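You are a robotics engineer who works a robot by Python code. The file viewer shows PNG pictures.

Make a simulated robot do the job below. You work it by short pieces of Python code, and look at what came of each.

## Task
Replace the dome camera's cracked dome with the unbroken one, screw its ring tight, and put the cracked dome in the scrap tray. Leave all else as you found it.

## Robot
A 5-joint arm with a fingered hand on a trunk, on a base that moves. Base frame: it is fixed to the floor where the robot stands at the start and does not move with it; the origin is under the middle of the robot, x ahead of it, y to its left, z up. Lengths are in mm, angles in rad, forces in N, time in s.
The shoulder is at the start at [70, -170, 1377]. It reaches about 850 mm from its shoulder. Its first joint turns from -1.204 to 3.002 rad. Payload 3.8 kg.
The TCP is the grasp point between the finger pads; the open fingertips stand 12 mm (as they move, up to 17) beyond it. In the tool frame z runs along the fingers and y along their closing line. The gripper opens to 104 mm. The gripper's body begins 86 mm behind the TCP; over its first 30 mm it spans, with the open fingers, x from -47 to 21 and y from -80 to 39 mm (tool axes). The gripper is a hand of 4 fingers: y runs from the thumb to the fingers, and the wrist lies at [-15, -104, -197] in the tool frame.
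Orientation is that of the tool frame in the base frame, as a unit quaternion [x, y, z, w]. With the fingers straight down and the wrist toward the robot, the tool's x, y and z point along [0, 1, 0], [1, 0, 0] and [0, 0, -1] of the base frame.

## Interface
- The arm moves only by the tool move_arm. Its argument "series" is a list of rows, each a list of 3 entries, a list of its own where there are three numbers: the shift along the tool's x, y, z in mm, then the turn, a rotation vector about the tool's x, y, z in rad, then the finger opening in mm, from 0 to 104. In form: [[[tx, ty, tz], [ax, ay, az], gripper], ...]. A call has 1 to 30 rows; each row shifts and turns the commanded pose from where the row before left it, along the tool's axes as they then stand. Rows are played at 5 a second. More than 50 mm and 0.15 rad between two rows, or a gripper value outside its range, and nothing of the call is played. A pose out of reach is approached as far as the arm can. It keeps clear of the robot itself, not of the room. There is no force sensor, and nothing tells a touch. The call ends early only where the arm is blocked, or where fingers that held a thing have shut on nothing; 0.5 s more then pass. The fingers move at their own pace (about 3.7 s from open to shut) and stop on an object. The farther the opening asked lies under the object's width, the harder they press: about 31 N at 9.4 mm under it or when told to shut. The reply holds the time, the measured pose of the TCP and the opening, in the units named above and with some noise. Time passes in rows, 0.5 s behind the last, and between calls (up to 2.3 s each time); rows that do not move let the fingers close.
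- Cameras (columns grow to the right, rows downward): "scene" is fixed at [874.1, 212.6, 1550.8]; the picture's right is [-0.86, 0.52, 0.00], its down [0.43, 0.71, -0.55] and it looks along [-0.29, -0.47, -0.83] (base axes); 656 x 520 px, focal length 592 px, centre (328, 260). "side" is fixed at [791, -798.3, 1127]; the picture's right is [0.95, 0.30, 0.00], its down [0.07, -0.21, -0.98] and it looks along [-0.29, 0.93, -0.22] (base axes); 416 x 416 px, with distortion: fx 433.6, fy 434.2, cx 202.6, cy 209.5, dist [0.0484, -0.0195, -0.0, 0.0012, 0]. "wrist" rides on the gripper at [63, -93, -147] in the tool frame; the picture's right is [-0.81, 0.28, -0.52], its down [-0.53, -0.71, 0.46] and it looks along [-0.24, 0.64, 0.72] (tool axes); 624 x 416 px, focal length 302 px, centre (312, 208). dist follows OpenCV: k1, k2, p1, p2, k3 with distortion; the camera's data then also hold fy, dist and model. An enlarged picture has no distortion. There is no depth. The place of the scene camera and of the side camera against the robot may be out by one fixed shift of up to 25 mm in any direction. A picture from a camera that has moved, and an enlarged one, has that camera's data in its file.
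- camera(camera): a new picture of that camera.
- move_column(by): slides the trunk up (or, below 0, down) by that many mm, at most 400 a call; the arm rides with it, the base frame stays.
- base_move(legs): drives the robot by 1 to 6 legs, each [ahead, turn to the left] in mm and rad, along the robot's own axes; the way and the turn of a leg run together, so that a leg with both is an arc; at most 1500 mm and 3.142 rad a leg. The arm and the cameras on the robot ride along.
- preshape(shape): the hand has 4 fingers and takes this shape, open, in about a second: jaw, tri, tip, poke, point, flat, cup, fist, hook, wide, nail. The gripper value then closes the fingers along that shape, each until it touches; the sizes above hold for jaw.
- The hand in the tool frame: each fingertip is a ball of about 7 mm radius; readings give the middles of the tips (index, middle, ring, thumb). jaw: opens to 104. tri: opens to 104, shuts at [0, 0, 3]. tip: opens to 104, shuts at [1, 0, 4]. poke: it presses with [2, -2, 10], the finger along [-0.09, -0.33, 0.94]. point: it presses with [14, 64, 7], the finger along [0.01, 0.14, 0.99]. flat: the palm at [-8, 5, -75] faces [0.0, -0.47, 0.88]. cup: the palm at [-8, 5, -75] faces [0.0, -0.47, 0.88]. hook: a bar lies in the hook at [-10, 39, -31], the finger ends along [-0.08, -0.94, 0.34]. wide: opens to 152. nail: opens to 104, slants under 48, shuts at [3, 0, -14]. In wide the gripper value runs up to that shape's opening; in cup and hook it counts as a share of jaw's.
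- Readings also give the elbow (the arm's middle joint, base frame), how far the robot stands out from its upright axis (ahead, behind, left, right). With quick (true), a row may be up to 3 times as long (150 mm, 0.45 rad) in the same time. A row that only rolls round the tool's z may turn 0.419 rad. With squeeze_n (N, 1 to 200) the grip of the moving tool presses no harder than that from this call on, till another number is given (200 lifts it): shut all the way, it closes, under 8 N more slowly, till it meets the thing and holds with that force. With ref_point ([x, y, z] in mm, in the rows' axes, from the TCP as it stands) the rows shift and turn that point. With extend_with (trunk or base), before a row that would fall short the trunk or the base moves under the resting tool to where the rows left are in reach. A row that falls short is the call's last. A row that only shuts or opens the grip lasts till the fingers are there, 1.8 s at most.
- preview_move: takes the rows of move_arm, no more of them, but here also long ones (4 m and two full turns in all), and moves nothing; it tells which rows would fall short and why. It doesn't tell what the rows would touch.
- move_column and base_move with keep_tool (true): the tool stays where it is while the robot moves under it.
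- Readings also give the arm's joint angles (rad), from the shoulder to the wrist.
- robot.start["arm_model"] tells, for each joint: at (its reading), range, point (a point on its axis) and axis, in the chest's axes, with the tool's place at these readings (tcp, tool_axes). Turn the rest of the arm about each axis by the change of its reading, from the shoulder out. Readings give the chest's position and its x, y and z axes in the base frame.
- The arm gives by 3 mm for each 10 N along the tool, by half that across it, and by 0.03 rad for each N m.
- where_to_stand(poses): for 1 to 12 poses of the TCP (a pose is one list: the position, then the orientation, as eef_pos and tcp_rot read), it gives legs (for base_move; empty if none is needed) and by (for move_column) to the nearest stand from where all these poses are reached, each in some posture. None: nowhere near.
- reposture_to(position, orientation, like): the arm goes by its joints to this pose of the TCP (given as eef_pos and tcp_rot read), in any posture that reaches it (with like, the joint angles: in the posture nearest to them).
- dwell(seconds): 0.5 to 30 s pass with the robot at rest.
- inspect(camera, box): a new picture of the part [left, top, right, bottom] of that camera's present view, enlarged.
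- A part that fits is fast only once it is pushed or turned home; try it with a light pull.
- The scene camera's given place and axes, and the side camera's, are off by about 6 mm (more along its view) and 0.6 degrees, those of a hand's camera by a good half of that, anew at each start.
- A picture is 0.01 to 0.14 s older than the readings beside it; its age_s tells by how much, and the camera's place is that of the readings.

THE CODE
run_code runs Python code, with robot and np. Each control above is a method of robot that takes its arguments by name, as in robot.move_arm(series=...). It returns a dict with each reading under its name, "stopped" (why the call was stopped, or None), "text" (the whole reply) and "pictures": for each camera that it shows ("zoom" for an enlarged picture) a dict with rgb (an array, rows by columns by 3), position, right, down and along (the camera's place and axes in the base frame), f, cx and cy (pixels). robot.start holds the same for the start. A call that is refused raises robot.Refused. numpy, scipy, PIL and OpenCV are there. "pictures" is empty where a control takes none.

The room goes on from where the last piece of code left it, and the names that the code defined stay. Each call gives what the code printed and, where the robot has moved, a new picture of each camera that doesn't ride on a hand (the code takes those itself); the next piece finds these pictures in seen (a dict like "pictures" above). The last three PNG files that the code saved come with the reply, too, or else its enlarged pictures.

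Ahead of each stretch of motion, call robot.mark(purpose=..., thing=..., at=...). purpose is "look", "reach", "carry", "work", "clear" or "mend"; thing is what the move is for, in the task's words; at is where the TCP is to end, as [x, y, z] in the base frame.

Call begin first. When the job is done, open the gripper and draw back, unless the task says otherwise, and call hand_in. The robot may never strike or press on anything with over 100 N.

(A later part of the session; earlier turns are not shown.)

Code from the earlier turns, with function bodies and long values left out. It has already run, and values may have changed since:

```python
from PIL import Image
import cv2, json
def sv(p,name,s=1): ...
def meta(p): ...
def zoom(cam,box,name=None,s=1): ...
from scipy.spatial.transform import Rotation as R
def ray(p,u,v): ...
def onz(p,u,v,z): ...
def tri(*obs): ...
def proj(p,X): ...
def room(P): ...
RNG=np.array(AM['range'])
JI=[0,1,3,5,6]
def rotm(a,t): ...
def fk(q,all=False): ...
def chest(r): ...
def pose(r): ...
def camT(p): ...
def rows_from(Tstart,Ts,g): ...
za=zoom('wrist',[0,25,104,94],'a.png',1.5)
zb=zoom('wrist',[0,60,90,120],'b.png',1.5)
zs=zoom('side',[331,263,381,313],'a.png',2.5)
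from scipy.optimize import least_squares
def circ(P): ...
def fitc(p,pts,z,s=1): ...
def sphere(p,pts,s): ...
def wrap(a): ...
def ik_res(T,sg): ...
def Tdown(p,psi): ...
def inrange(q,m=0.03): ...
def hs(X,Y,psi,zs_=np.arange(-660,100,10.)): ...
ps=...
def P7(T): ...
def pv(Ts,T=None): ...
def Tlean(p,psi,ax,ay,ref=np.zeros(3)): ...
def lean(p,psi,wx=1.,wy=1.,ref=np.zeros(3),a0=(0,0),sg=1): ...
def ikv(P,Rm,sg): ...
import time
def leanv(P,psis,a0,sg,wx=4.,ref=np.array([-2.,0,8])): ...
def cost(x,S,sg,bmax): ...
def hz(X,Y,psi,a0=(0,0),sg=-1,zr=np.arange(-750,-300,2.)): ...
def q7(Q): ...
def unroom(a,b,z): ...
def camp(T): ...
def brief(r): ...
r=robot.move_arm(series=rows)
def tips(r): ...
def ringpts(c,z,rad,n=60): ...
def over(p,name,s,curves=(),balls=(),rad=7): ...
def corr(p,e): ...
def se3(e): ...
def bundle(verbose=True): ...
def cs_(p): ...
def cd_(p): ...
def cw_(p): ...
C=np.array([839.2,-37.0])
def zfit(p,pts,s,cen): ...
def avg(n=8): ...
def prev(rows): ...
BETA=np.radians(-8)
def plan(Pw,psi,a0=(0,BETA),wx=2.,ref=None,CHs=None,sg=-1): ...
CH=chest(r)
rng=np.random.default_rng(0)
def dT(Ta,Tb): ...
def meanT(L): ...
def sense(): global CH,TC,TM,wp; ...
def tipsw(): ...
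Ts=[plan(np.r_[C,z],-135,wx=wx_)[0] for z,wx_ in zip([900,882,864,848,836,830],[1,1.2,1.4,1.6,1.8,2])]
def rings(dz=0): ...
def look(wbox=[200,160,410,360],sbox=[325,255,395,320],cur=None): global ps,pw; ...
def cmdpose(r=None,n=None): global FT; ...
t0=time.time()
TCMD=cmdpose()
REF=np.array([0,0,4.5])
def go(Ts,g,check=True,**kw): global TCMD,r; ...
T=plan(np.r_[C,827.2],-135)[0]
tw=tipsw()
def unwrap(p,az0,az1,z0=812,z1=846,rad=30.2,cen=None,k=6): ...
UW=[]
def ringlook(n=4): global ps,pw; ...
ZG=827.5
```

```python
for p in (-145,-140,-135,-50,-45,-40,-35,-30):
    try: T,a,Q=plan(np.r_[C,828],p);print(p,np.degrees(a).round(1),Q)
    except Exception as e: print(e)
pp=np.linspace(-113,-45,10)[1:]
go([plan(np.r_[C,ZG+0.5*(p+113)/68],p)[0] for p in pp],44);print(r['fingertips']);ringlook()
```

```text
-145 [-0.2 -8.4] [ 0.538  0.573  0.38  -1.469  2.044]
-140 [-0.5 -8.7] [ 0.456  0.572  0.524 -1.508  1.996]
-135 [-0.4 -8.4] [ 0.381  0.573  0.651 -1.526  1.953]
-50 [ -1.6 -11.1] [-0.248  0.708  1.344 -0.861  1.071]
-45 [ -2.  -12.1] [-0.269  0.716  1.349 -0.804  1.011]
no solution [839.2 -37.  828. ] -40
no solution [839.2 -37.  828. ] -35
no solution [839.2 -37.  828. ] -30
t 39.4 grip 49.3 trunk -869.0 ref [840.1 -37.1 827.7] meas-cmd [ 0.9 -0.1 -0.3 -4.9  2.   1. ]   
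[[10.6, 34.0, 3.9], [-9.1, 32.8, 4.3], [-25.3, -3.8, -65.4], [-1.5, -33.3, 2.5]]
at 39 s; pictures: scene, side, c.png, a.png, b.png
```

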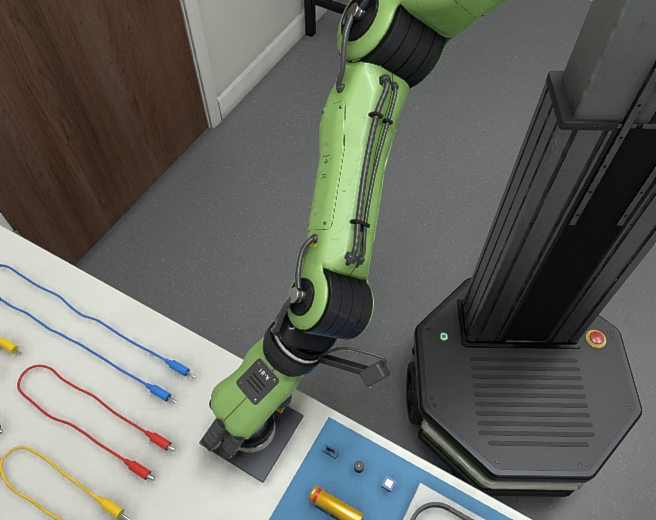

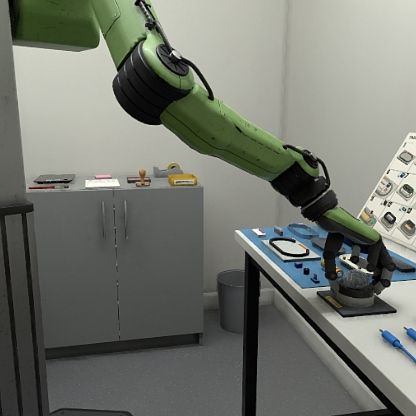

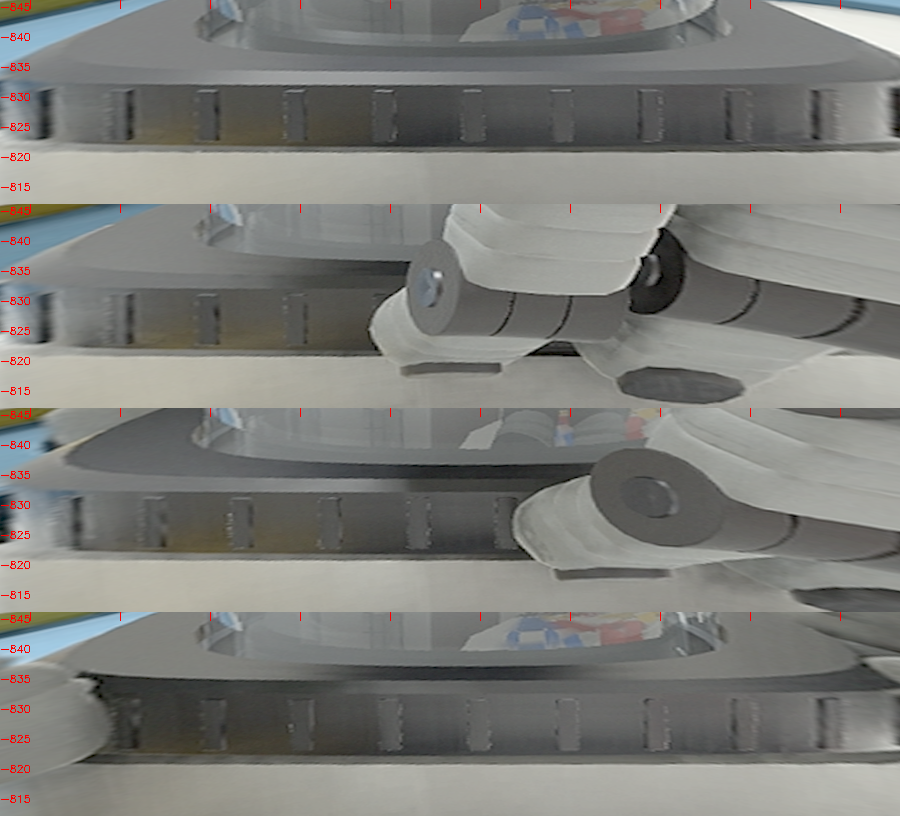

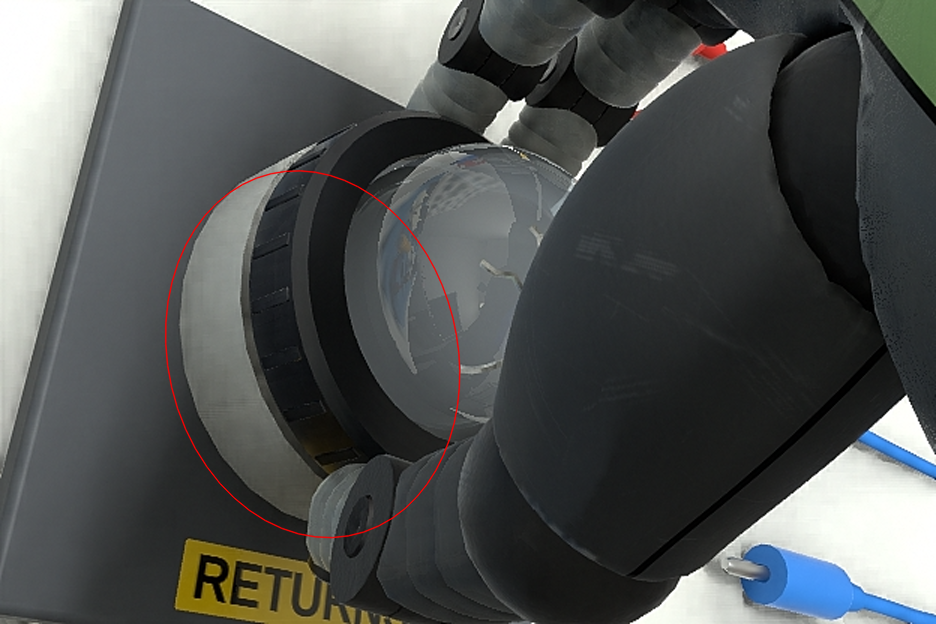

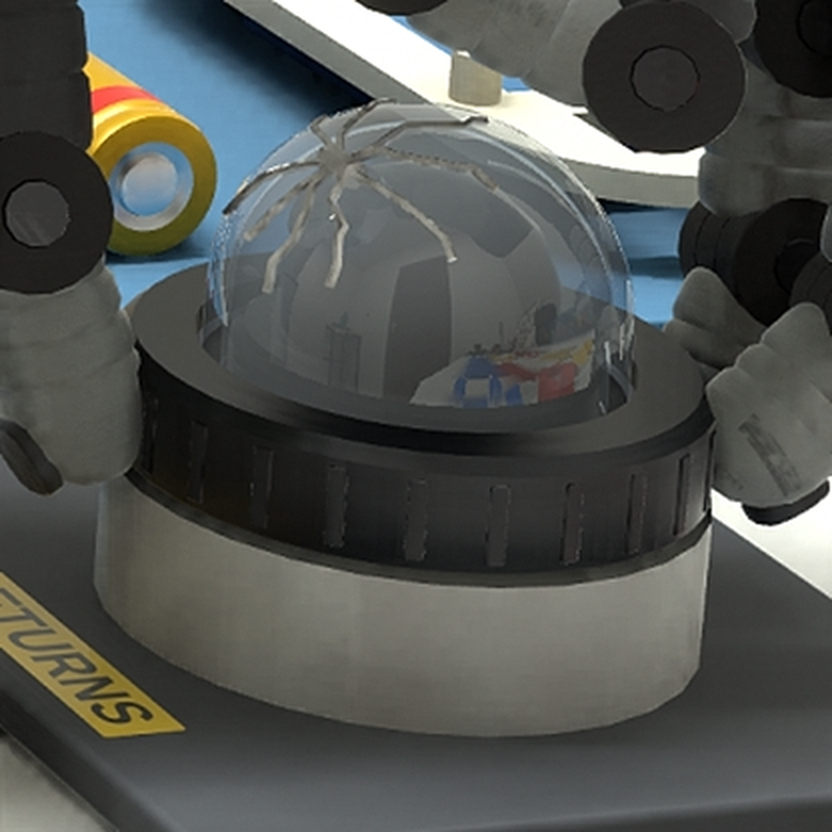

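```python
def ribs(p,az0=-140,az1=-50,cen=None,z0=812,z1=846):
    im=unwrap(p,az0,az1,z0,z1,cen=cen,k=12).astype(float).mean(2)[:,40:];az=az0+(np.arange(im.shape[1])+40)/12;zz=z1-np.arange(im.shape[0])/12
    g=np.abs(cv2.Sobel(cv2.GaussianBlur(im,(0,0),2),cv2.CV_64F,1,0));g=np.minimum(g,12)
    h=(g*np.exp(1j*np.radians(az)*24)[None]).mean(1);n=int(8.6*12)
    s=np.convolve(h,np.ones(n),'same');i=np.abs(s).argmax()
    return round(float(zz[i]),2),round(float(np.degrees(np.angle(s[i]))/24),1)
print(ribs(cd_(zs)),ribs(ps))
CAL=[(wp,TM.copy())]
def stroke(p0,p1,zg,zend,zfrom,gopen=70,g=44,n=12):
    ok=go([TCMD]+[plan(np.r_[C,zfrom+(zg-zfrom)*min(1,(i+1)/3)],p)[0] for i,p in enumerate(np.linspace(p1,p0,n+1)[1:])],gopen)
    if not ok: return False
    CAL.append((wp,TM.copy()))
    S=np.linspace(0,1,n+1)[1:];lead=2*(p1-p0)/360
    ok=go([TCMD]+[plan(np.r_[C,zg+lead*s+(zend-zg-lead)*np.clip(2*s-1,0,1)],p0+(p1-p0)*s)[0] for s in S],g)
    CAL.append((wp,TM.copy()));print(r['fingertips']);ringlook();print('ribs',ribs(ps));return ok
stroke(-141,-45,828,830,828)
```

```text
(826.92, -0.9) (827.25, 0.0)
t 43.4 grip 70.6 trunk -869.0 ref [838.9 -37.6 828.9] meas-cmd [-0.3 -0.6  0.9  0.1  2.7  2.9]   
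t 47.1 grip 49.7 trunk -869.0 ref [839.9 -37.3 828.8] meas-cmd [ 0.7 -0.4 -1.2  0.5  0.8  2.1]   
[[9.2, 33.7, 4.8], [-8.6, 34.3, 3.9], [-24.0, -3.7, -65.7], [-0.6, -33.6, 3.4]]
ribs (827.83, 5.1)
at 47 s; pictures: scene, side, c.png, a.png, b.png
```

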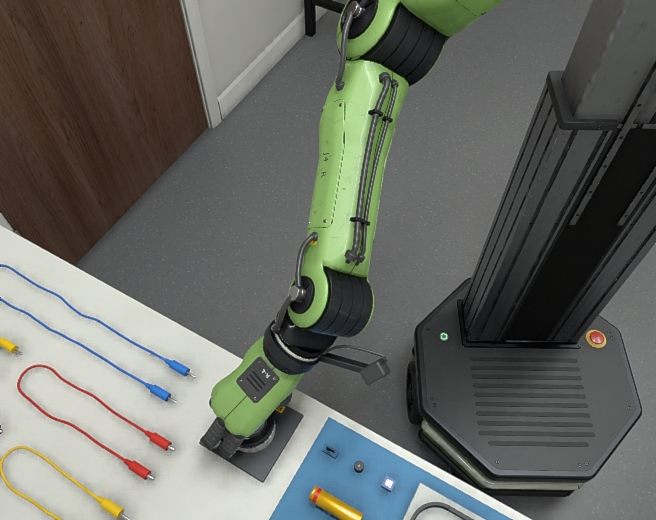

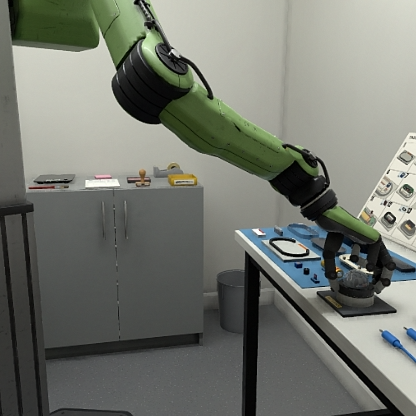

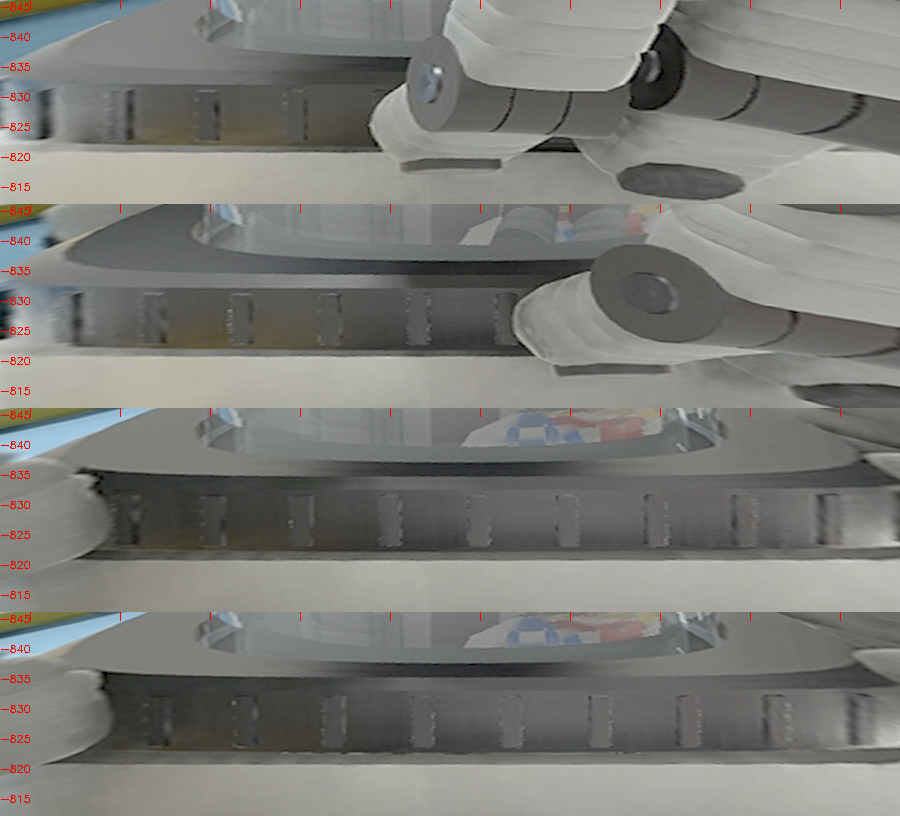

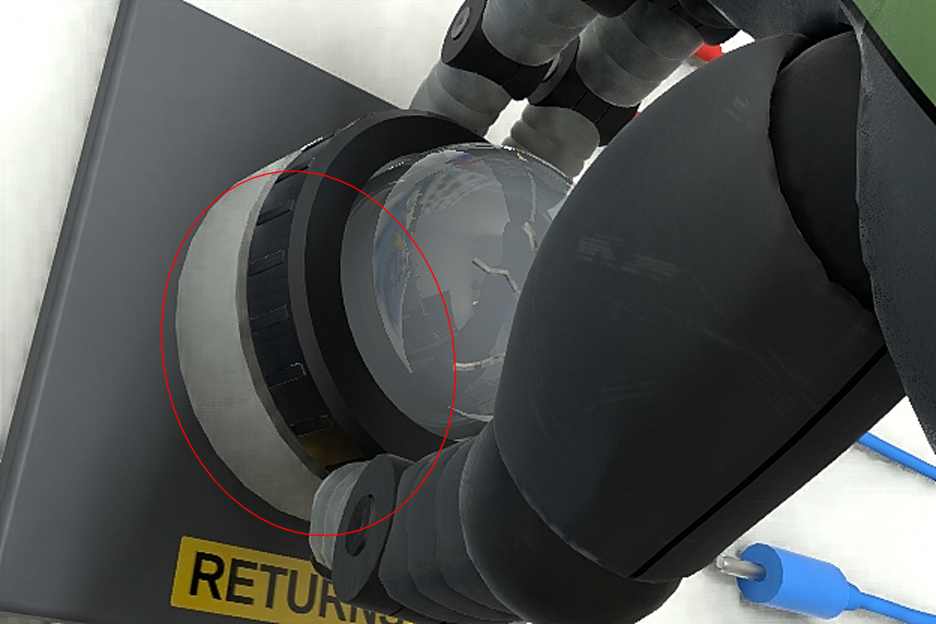

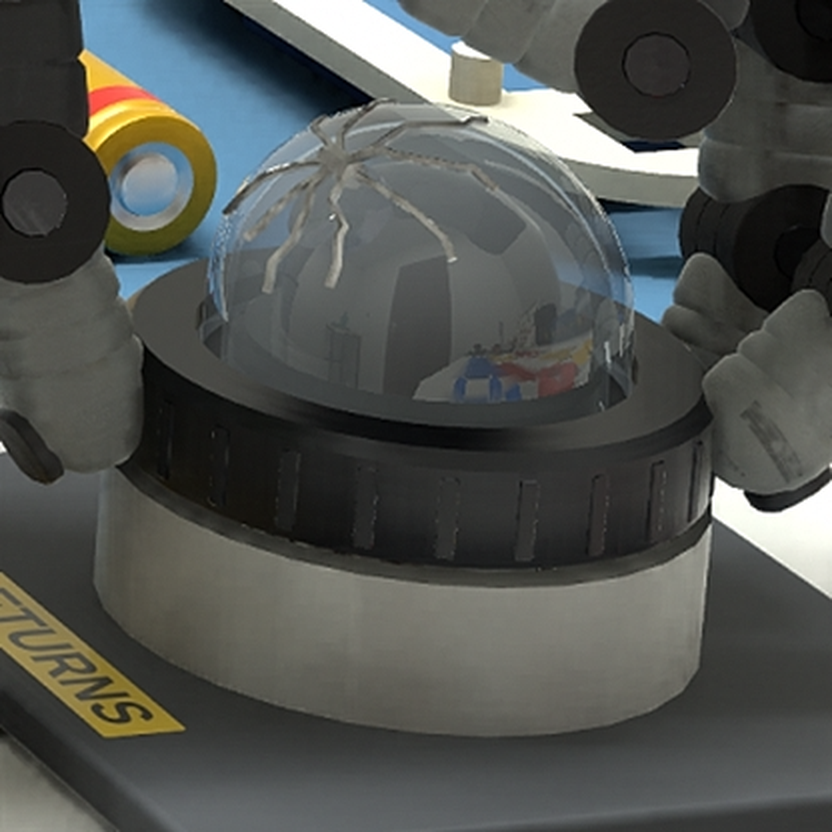

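```python
tot=186;zlast=830;LOG=[]
for k in range(3):
    zg=827.0+2*tot/360;zend=zg+3.2
    if not stroke(-141,-45,zg,zend,zlast): break
    zlast=zend;tot+=95;h=ribs(ps)[0]-826.85;print('total',tot,'rise',round(h,2),'lead',round(2*tot/360,2))
    if abs(h-2*tot/360)>0.6: break
```

```text
t 51.0 grip 69.6 trunk -869.0 ref [840.4 -36.5 826.7] meas-cmd [ 1.2  0.5 -1.3  2.   4.5  0. ]   
t 54.5 grip 49.6 trunk -869.0 ref [838.9 -36.8 829.9] meas-cmd [-0.3  0.2 -1.3  0.2  1.5 -3.9]   
[[9.2, 34.2, 3.9], [-9.4, 34.4, 5.1], [-24.8, -4.0, -66.1], [-0.3, -32.1, 3.2]]
ribs (828.33, -4.0)
total 281 rise 1.48 lead 1.56
t 58.4 grip 72.4 trunk -869.0 ref [839.9 -36.7 828.3] meas-cmd [ 0.7  0.3 -0.2  0.4  0.2  3.1]   
t 62.0 grip 49.6 trunk -869.0 ref [839.3 -38.1 830.8] meas-cmd [ 0.1 -1.1 -0.9  3.5  2.2 -2.4]   
[[10.1, 33.5, 4.5], [-8.9, 33.4, 4.5], [-25.0, -4.1, -65.8], [-0.3, -34.0, 3.1]]
ribs (828.92, 1.6)
total 376 rise 2.07 lead 2.09
t 65.8 grip 71.3 trunk -869.0 ref [840.6 -37.9 829.6] meas-cmd [ 1.4 -0.9  0.5 -2.4  0.2 -2.2]   
t 69.4 grip 48.7 trunk -869.0 ref [840.7 -37.1 832.4] meas-cmd [ 1.5 -0.1  0.1 -4.6  2.   1.7]   
[[8.9, 32.8, 4.0], [-8.9, 33.0, 4.5], [-25.5, -3.7, -65.9], [-1.5, -33.8, 3.2]]
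ribs (829.42, -6.7)
total 471 rise 2.57 lead 2.62
at 69 s; pictures: scene, side, c.png, a.png, b.png
```

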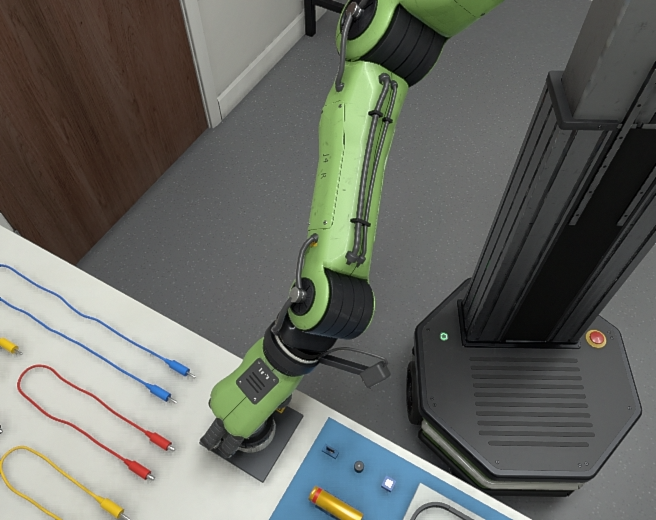

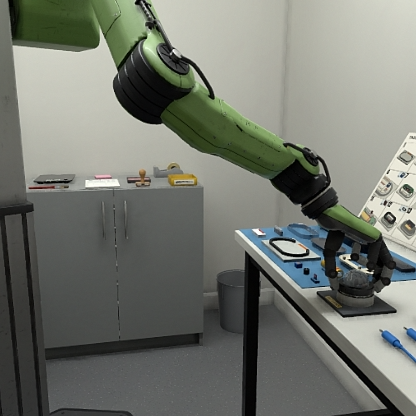

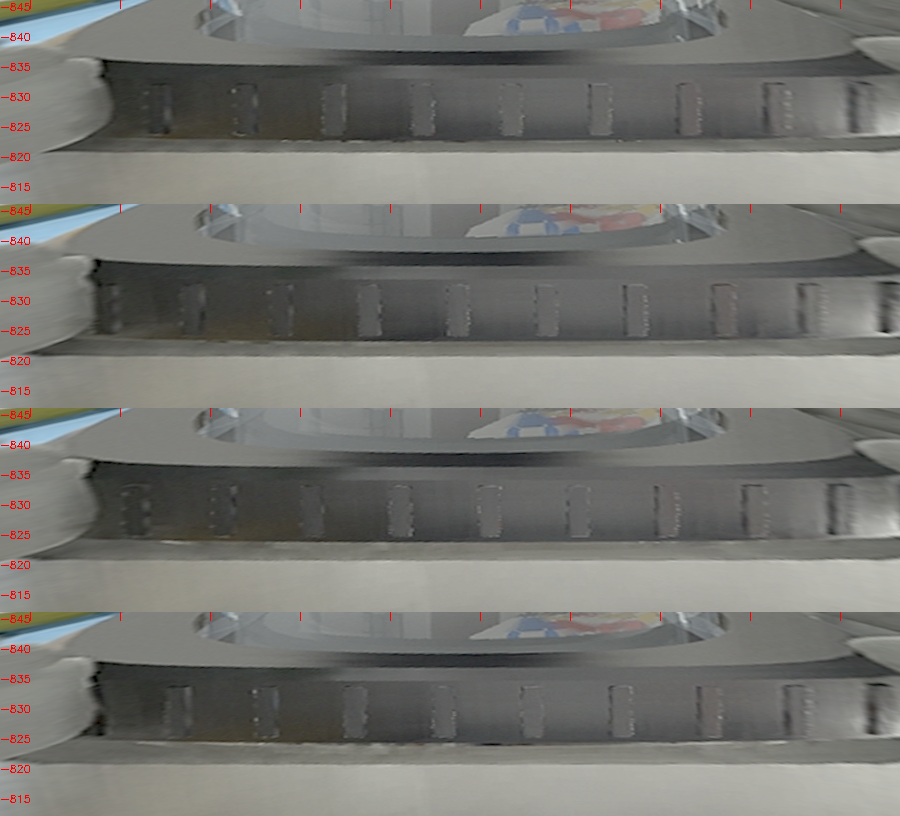

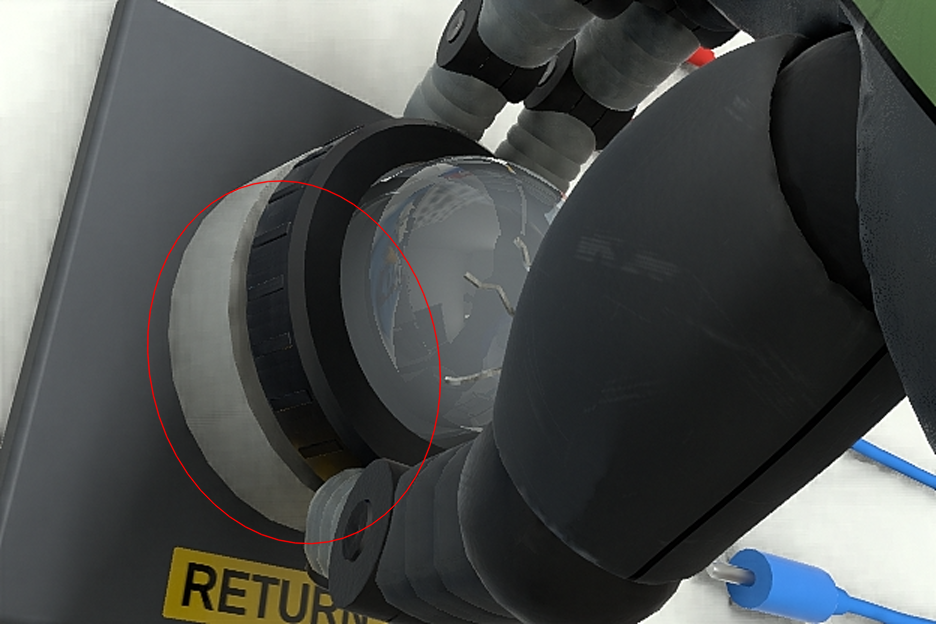

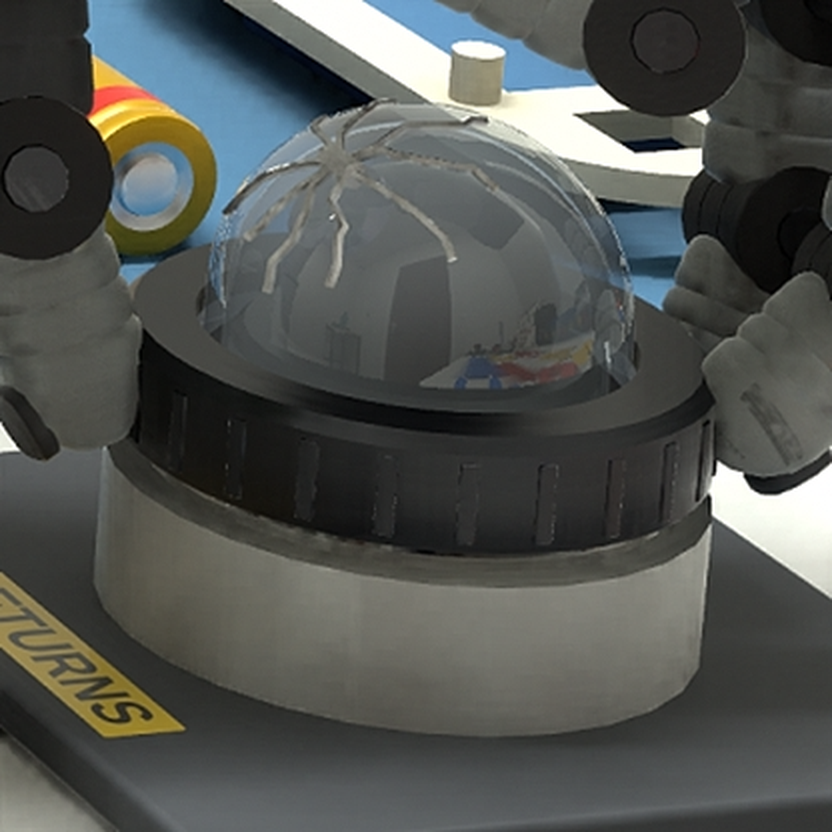

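```python
for k in range(3):
    zg=827.0+2*tot/360;zend=zg+3.5
    if not stroke(-141,-45,zg,zend,zlast): break
    zlast=zend;tot+=96;h=ribs(ps)[0]-826.85;print('total',tot,'rise',round(h,2),'lead',round(2*tot/360,2))
    if abs(h-2*tot/360)>0.4: break
```

```text
t 73.5 grip 71.1 trunk -869.0 ref [839.6 -36.7 829.3] meas-cmd [ 0.4  0.3 -0.3  2.8  0.4 -0.9]   
t 77.0 grip 49.4 trunk -869.0 ref [839.3 -36.6 831. ] meas-cmd [-0.1  0.  -1.3 -2.3  6.5  2.2] CMD CHECK [ 0.1  0.4 -0.8  1.  -0.8 -0.3]  
[[8.7, 33.8, 4.2], [-8.5, 34.1, 4.6], [-25.2, -3.6, -65.9], [-1.6, -33.0, 2.5]]
ribs (830.0, 2.6)
total 567 rise 3.15 lead 3.15
t 80.9 grip 71.3 trunk -869.0 ref [838.2 -37.8 830. ] meas-cmd [-1.  -0.8 -0.2 -0.6  0.6 -1.4]   
t 84.6 grip 48.9 trunk -869.0 ref [839.  -37.7 830.7] meas-cmd [-0.2 -0.7 -3.  -2.7  4.8 -0.2]   
[[8.8, 34.0, 4.5], [-9.2, 33.1, 4.0], [-25.7, -4.7, -66.1], [-1.1, -32.9, 2.9]]
ribs (830.42, -6.0)
total 663 rise 3.57 lead 3.68
t 88.7 grip 70.4 trunk -869.0 ref [838.8 -38.  828.9] meas-cmd [-0.5 -1.  -1.8  1.2 -1.3 -0.9]   
t 92.4 grip 49.1 trunk -869.0 ref [838.4 -38.7 830.7] meas-cmd [-0.6 -1.9 -2.4 -1.8  4.2 -2.7] CMD CHECK [-0.3  0.2 -1.   0.5 -0.  -0.1]  
[[9.1, 34.1, 4.0], [-8.9, 33.3, 4.0], [-25.1, -3.9, -66.0], [-2.4, -32.8, 2.4]]
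ribs (831.08, 0.9)
total 759 rise 4.23 lead 4.22
at 92 s; pictures: scene, side, c.png, a.png, b.png
```

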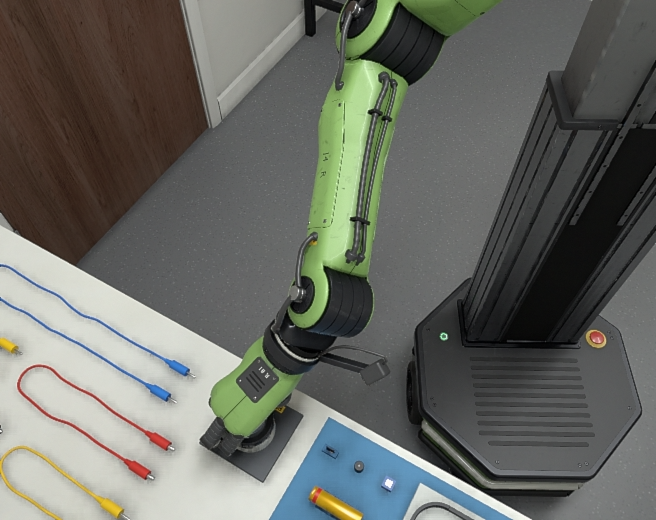

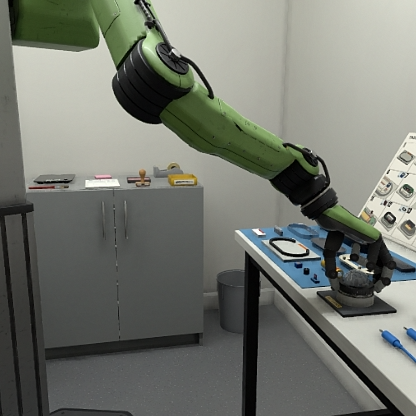

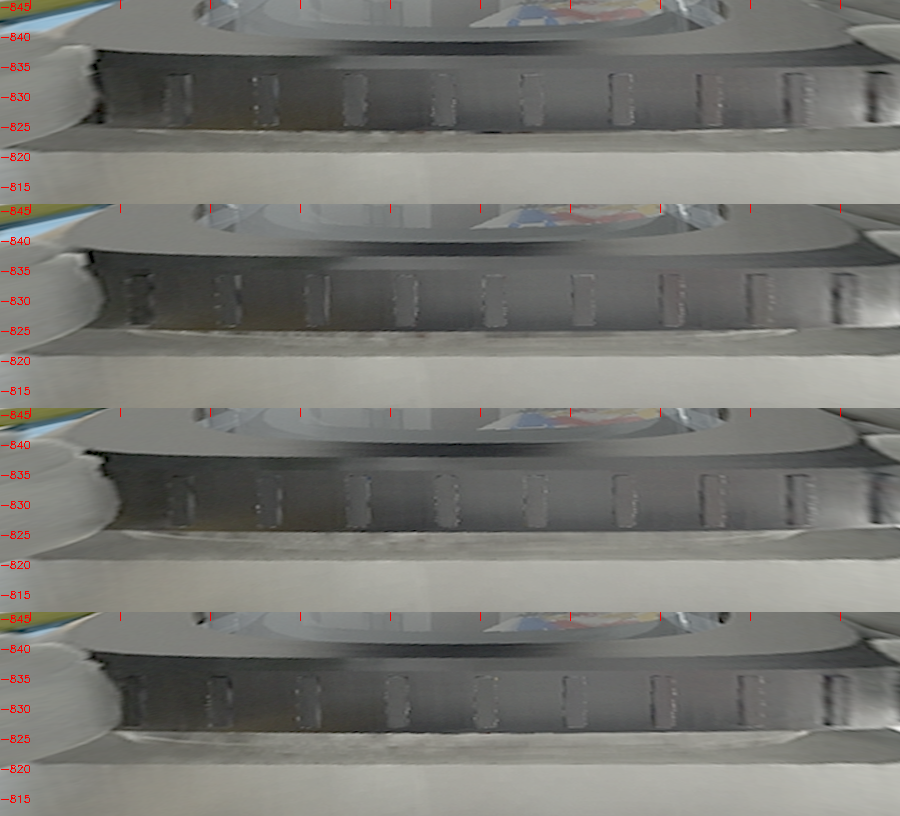

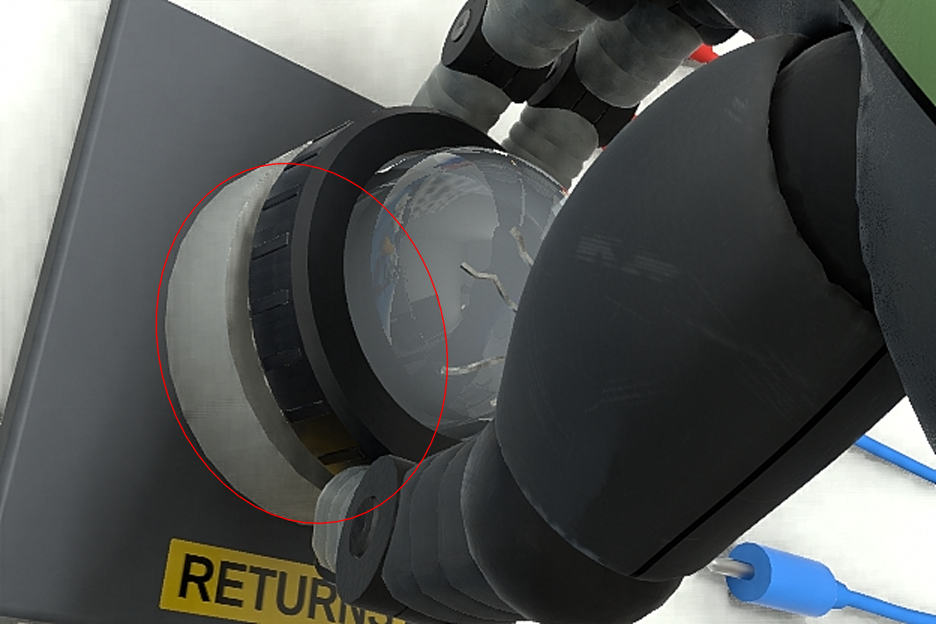

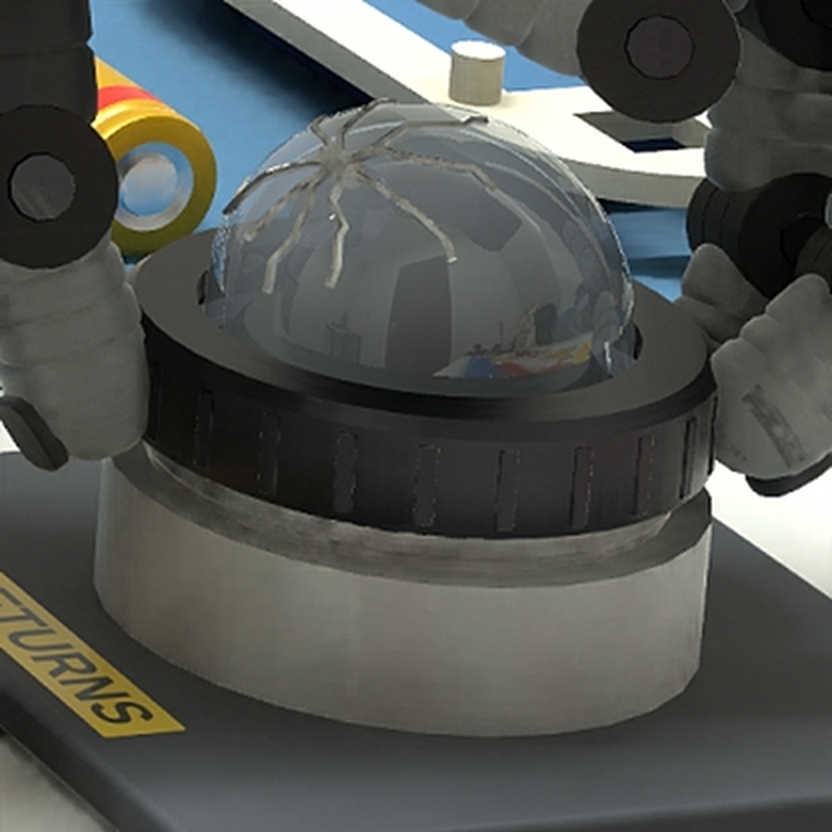

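```python
for k in range(3):
    zg=828.0+2*tot/360;zend=zg+3.5
    if not stroke(-143,-47,zg,zend,zlast): break
    zlast=zend;tot+=96;h=ribs(ps)[0]-826.85;print('total',tot,'rise',round(h,2),'lead',round(2*tot/360,2),r['chest position'])
    if abs(h-2*tot/360)>0.4: break
```

```text
Traceback (most recent call last):
  File "code41", line 3, in <module>
    if not stroke(-143,-47,zg,zend,zlast): break
           ~~~~~~^^^^^^^^^^^^^^^^^^^^^^^^
  File "code38", line 10, in stroke
    ok=go([TCMD]+[plan(np.r_[C,zfrom+(zg-zfrom)*min(1,(i+1)/3)],p)[0] for i,p in enumerate(np.linspace(p1,p0,n+1)[1:])],gopen)
  File "code35", line 10, in go
    r=robot.move_arm(series=rows,**kw);sense()
Refused: row 2 steps farther than a row can; nothing moved
at 92 s; pictures: scene, side
```

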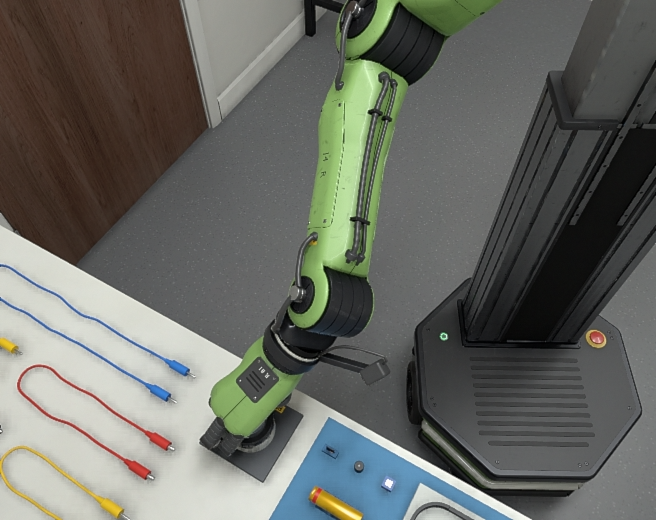

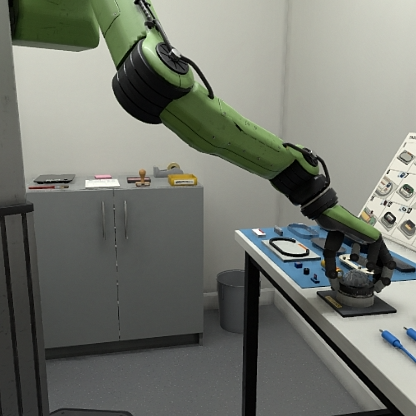

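```python
def yaw(T=None):
    M=np.linalg.inv(CH)@(TCMD if T is None else T)
    f=lambda p:R.from_matrix(Tdown([0,0,0],p[0])[:3,:3].T@M[:3,:3]).as_rotvec()[2]
    return float(np.degrees(least_squares(f,[np.arctan2(M[1,1],M[0,1])]).x[0]))
def refw(T=None): return ((TCMD if T is None else T)@np.r_[REF,1])[:3]
def back_to(p0,zg,gopen=70):
    pc=yaw();zf=refw()[2];n=int(np.ceil(abs(pc-p0)/8.05))
    return go([TCMD]+[plan(np.r_[C,zf+(zg-zf)*min(1,(i+1)/3)],p)[0] for i,p in enumerate(np.linspace(pc,p0,n+1)[1:])],gopen)
def turn_to(p1,zend,g=44,close=True):
    p0=yaw();zg=refw()[2];n=int(np.ceil(abs(p1-p0)/8.05));S=np.linspace(0,1,n+1)[1:];lead=2*(p1-p0)/360
    ok=go([TCMD]*close+[plan(np.r_[C,zg+lead*s+(zend-zg-lead)*np.clip(2*s-1,0,1)],p0+(p1-p0)*s)[0] for s in S],g)
    print(r['fingertips']);ringlook();print('ribs',ribs(ps));return ok
for k in range(3):
    zg=828.0+2*tot/360;zend=zg+3.5
    if not (back_to(-143,zg) and turn_to(-47,zend)): break
    tot+=96;h=ribs(ps)[0]-826.85;print('total',tot,'rise',round(h,2),'lead',round(2*tot/360,2),r['chest position'])
    if abs(h-2*tot/360)>0.4: break
```

```text
t 96.5 grip 72.2 trunk -869.0 ref [839.5 -37.7 833. ] meas-cmd [ 0.2 -0.7  0.8 -2.  -6.  -1.9]   
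t 100.2 grip 49.0 trunk -869.0 ref [839.9 -38.5 833.6] meas-cmd [ 0.7 -1.4 -2.1 -2.1  4.2  2.6]   
[[8.8, 32.8, 4.4], [-7.8, 32.8, 4.9], [-24.7, -4.1, -65.5], [0.1, -33.6, 3.0]]
ribs (831.67, -7.3)
total 855 rise 4.82 lead 4.75 [199.2, -23.8, 1417.3]
t 104.2 grip 72.8 trunk -869.0 ref [838.7 -37.  831.6] meas-cmd [-0.5 -0.1 -1.2  4.9  1.7 -3.3]   
t 108.2 grip 49.0 trunk -869.0 ref [838.4 -36.  834.8] meas-cmd [-0.8  1.  -1.4  1.7  1.5  1.1]   
[[9.5, 31.9, 3.6], [-9.4, 32.2, 4.2], [-25.6, -3.7, -64.8], [-0.4, -34.5, 3.5]]
ribs (836.33, -4.0)
total 951 rise 9.48 lead 5.28 [197.0, -22.9, 1417.8]
at 108 s; pictures: scene, side, c.png, a.png, b.png
```

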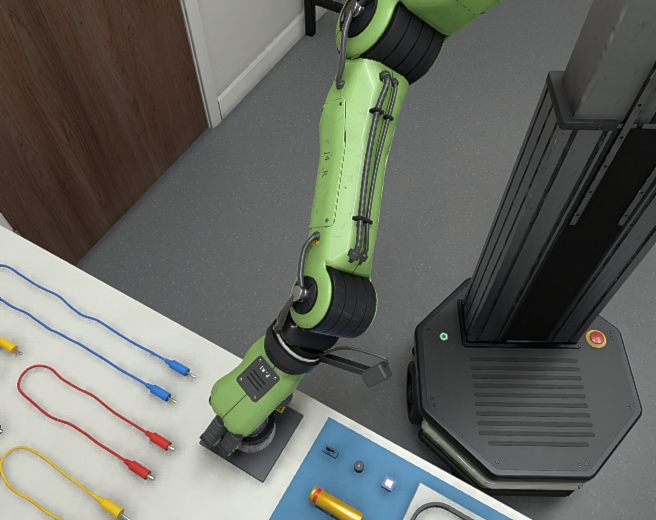

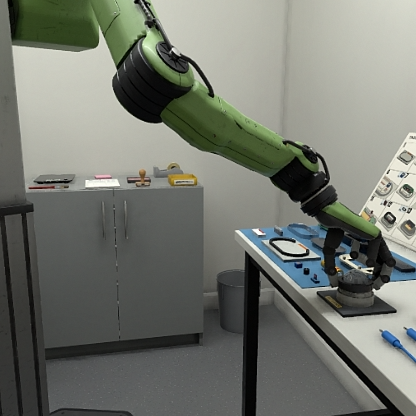

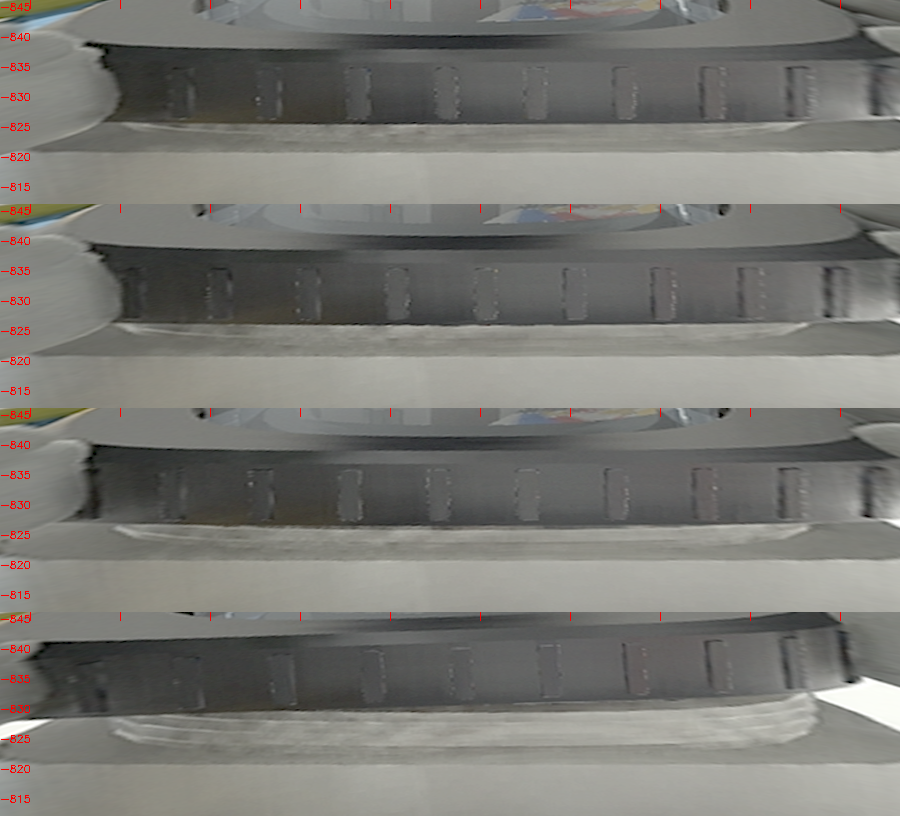

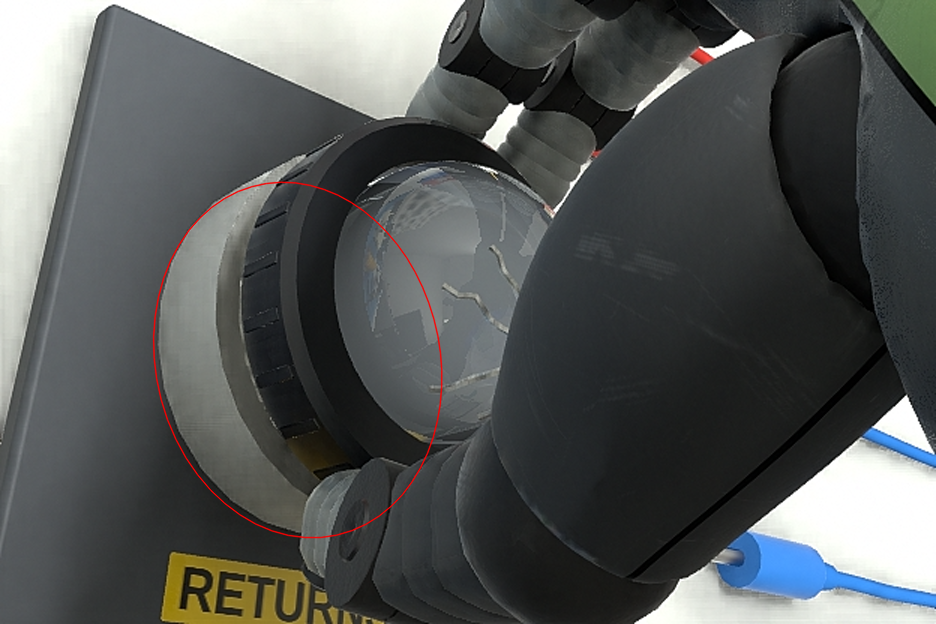

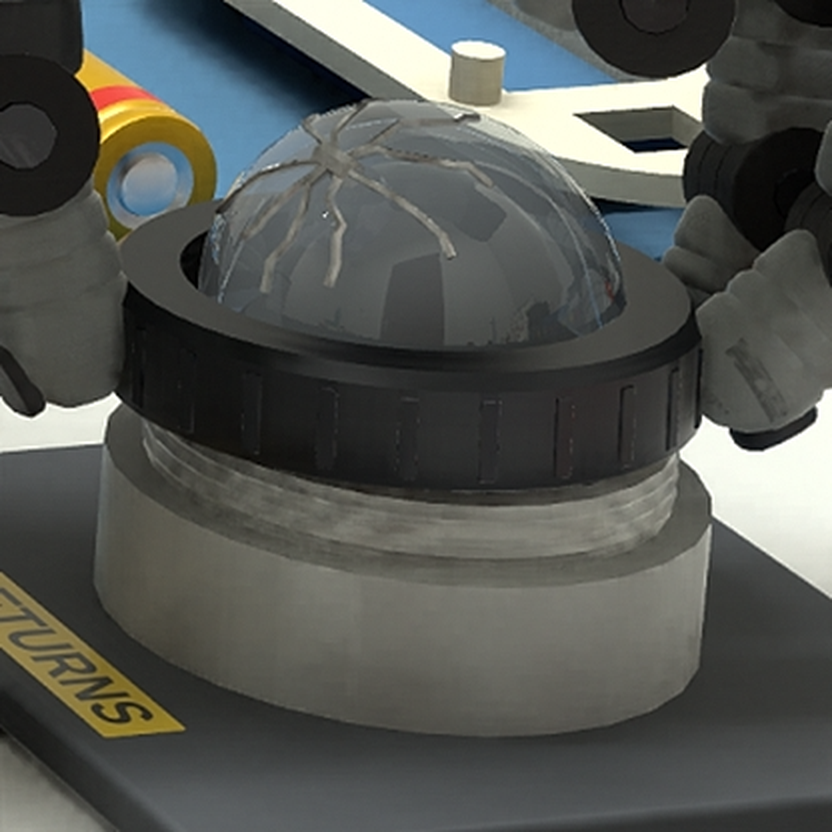

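```python
print('cam',room(C))
for n,uv in dict(p1=(212,187),p2=(679,333),p3=(667,518),p4=(166,379)).items():
    P=onz(cw_(zb),uv[0]/1.5,uv[1]/1.5,804);print(n,P,room(P))
cN=fitc(cw_(zb),[(306,312),(340,280),(400,395),(540,434),(630,395),(615,360)],805.5,1.5);print('new',cN,room(cN[0]))
for zr_ in (825,829):
  for n,uv in dict(t1=(170,94),t2=(697,290),t3=(692,487),t4=(118,287)).items():
    P=onz(cw_(za),uv[0]/1.5,uv[1]/1.5,zr_);print(n,P,room(P))
for n,uv in dict(t3=(672,575),t4=(102,390),mid=(390,492),wall=(500,150),box=(796,552),poster=(10,225)).items():
    P=onz(cw_(za),uv[0]/1.5,uv[1]/1.5,799);print(n,P,room(P))
def yaws(Pw,CHs,a0=(0,BETA),sg=-1):
    P=(np.linalg.inv(CHs)@np.r_[Pw,1])[:3];pz_=np.radians(np.arange(-180,120,.5))
    Rm=np.array([Tdown([0,0,0],p)[:3,:3] for p in pz_])@R.from_rotvec([*a0,0]).as_matrix()
    f,Q=ikv(P-Rm@REF,Rm,sg);o=[]
    for i in np.where(f[:-1]*f[1:]<0)[0]:
        if abs(f[i]-f[i+1])<.3 and ((Q[i]>RNG[JI,0]+.04)&(Q[i]<RNG[JI,1]-.04)).all(): o.append((round(float(np.degrees(pz_[i])+.5*f[i]/(f[i]-f[i+1])),1),Q[i].round(2).tolist()))
    return o
def CHm(fw=0,dz=0):
    M=CH.copy();M[:3,3]+=CH[:3,0]*fw+[0,0,dz];return M
for nm,P,fws in [('cam832',np.r_[C,838],[0]),('cam875',np.r_[C,875],[0]),('rest875',unroom(815,-436,875),[0]),('rest',unroom(815,-436,806),[0]),('pad',np.r_[cN[0],815],[0,200]),('tray',unroom(1062,-435,812),[200])]:
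  for fw in fws:
    for dz in (40,0,-50,-100,-150,-200):
        print(nm,fw,dz,yaws(P,CHm(fw,dz)))
```

```text
cam [ 715. -441.]
p1 [1041.987  118.659  804.   ] [ 967. -404.]
p2 [1079.116   52.858  804.   ] [ 968. -479.]
p3 [1012.156   15.902  804.   ] [ 891. -479.]
p4 [974.735  81.545 804.   ] [ 891. -404.]
new (array([1030.531,   63.332]), np.float64(25.94), np.float64(0.49)) [ 930. -447.]
t1 [1168.862  208.933  825.   ] [1122. -387.]
t2 [1226.933  114.568  825.   ] [1127. -497.]
t3 [1122.843   57.193  825.   ] [1008. -497.]
t4 [1069.915  153.523  825.   ] [1009. -387.]
t1 [1161.26   204.354  829.   ] [1113. -387.]
t2 [1218.803  110.847  829.   ] [1118. -497.]
t3 [1115.66    53.993  829.   ] [1000. -496.]
t4 [1063.213  149.448  829.   ] [1001. -387.]
t3 [1121.405   55.833  799.   ] [1006. -497.]
t4 [1067.238  151.979  799.   ] [1006. -387.]
mid [1089.444  103.804  799.   ] [1002. -440.]
wall [1294.135  202.168  799.   ] [1228. -454.]
box [1166.318   48.822  799.   ] [1042. -525.]
poster [1114.551  204.041  799.   ] [1072. -365.]
cam832 0 40 [(-56.7, [-0.17, 0.65, 1.19, -0.82, 1.13])]
cam832 0 0 [(-113.0, [0.14, 0.61, 1.03, -1.5, 1.74]), (-85.6, [-0.06, 0.65, 1.26, -1.28, 1.47])]
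cam832 0 -50 []
cam832 0 -100 []
cam832 0 -150 []
cam832 0 -200 []
cam875 0 40 [(-117.5, [0.18, 0.6, 0.97, -1.51, 1.78]), (-81.2, [-0.09, 0.66, 1.28, -1.23, 1.42])]
cam875 0 0 []
cam875 0 -50 []
cam875 0 -100 []
cam875 0 -150 []
cam875 0 -200 []
rest875 0 40 [(-64.1, [0.23, 0.63, 0.84, -0.87, 1.0])]
rest875 0 0 [(-75.0, [0.23, 0.66, 0.99, -1.13, 1.14])]
rest875 0 -50 [(-90.1, [0.3, 0.69, 1.07, -1.42, 1.3])]
rest875 0 -100 [(-103.9, [0.39, 0.72, 1.1, -1.67, 1.42])]
rest875 0 -150 [(-113.9, [0.48, 0.75, 1.12, -1.86, 1.49])]
rest875 0 -200 []
rest 0 40 []
rest 0 0 [(-57.3, [0.28, 0.6, 0.66, -0.66, 0.87])]
rest 0 -50 [(-69.6, [0.23, 0.65, 0.93, -1.01, 1.07])]
rest 0 -100 [(-84.3, [0.27, 0.68, 1.05, -1.31, 1.24])]
rest 0 -150 [(-98.9, [0.35, 0.71, 1.09, -1.58, 1.38])]
rest 0 -200 [(-110.7, [0.45, 0.74, 1.11, -1.79, 1.48])]
pad 0 40 []
pad 0 0 []
pad 0 -50 []
pad 0 -100 []
pad 0 -150 [(-62.4, [0.76, 0.7, 0.45, -0.88, 0.64])]
pad 0 -200 [(-68.7, [0.72, 0.73, 0.67, -1.13, 0.74])]
pad 200 40 []
pad 200 0 [(-94.5, [0.3, 0.7, 0.5, -0.89, 1.36])]
pad 200 -50 [(-121.1, [0.49, 0.73, 0.4, -1.22, 1.61])]
pad 200 -100 [(-139.7, [0.66, 0.77, 0.29, -1.42, 1.77])]
pad 200 -150 [(-153.9, [0.78, 0.82, 0.25, -1.6, 1.89])]
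pad 200 -200 []
tray 200 40 []
tray 200 0 []
tray 200 -50 []
tray 200 -100 []
tray 200 -150 [(-79.6, [0.71, 0.79, 0.38, -0.94, 0.87])]
tray 200 -200 [(-88.0, [0.69, 0.83, 0.58, -1.2, 0.98])]
at 108 s; pictures: none, as the robot has not moved
```

```python
RS=unroom(826,-434,0)[:2];print(RS,yaws(np.r_[RS,806],CH),yaws(np.r_[RS,820],CH),yaws(np.r_[RS,875],CH))
C1=C+[1.0,0]
wps=[(C1,840,-50),(C1,847,-55),(C1,857,-61),(C1,868,-66),(C1,878,-70)]
for s,z,p in [(.12,883,-72),(.32,884,-73),(.55,880,-73),(.77,869,-70),(.92,852,-65),(1,834,-60),(1,820,-57.5)]: wps.append((C1+(RS-C1)*s,z,p))
pl=[plan(np.r_[c_,z],p) for c_,z,p in wps]
for x in pl: print(np.degrees(x[1]).round(1),x[2])
robot.mark(purpose='carry',thing="dome camera's ring",at=[float(RS[0]),float(RS[1]),811])
if go([x[0] for x in pl],44):
    print(r['fingertips'],tipsw())
    pw=cw_(zoom('wrist',[200,170,410,370]));sv(pw,'a.png',1.5);ps=cd_(zoom('side',[325,240,416,320]));sv(ps,'b.png',2.5);sv(wp,'c.png',1.5);w8=wp
```

```text
[933.111  23.396] [(-55.8, [0.35, 0.6, 0.55, -0.6, 0.81])] [(-58.9, [0.31, 0.61, 0.67, -0.71, 0.87])] [(-72.1, [0.27, 0.66, 0.94, -1.08, 1.08])]
[ -2.1 -12. ] [-0.264  0.728  1.393 -0.905  1.082]
[ -2.1 -11.7] [-0.249  0.729  1.413 -0.99   1.142]
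[ -2.2 -11.7] [-0.227  0.731  1.438 -1.098  1.209]
[ -2.4 -12.1] [-0.205  0.733  1.461 -1.199  1.258]
[ -2.7 -12.6] [-0.183  0.735  1.479 -1.284  1.292]
[ -2.5 -12.8] [-0.12   0.726  1.435 -1.313  1.272]
[ -2.  -12.3] [-0.031  0.71   1.343 -1.297  1.23 ]
[ -1.3 -11. ] [ 0.066  0.69   1.219 -1.234  1.18 ]
[-0.6 -9.7] [ 0.154  0.668  1.072 -1.109  1.098]
[-0.3 -8.9] [ 0.222  0.646  0.921 -0.953  0.997]
[-0.2 -8.8] [ 0.278  0.624  0.775 -0.802  0.897]
[-0.1 -8.6] [ 0.306  0.61   0.682 -0.705  0.849]
t 111.2 grip 48.5 trunk -869.0 ref [931.8  23.6 818. ] meas-cmd [-1.3  0.2 -2.   2.8  3.9 -1.6]   
[[10.0, 32.8, 4.4], [-9.4, 32.2, 4.2], [-25.6, -3.7, -64.8], [0.3, -35.3, 3.3]] [[964.607  33.607 816.617]
 [964.058  14.443 819.65 ]
 [928.282   8.412 890.332]
 [896.534  24.009 819.227]]
at 111 s; pictures: scene, side, a.png, b.png, c.png
```

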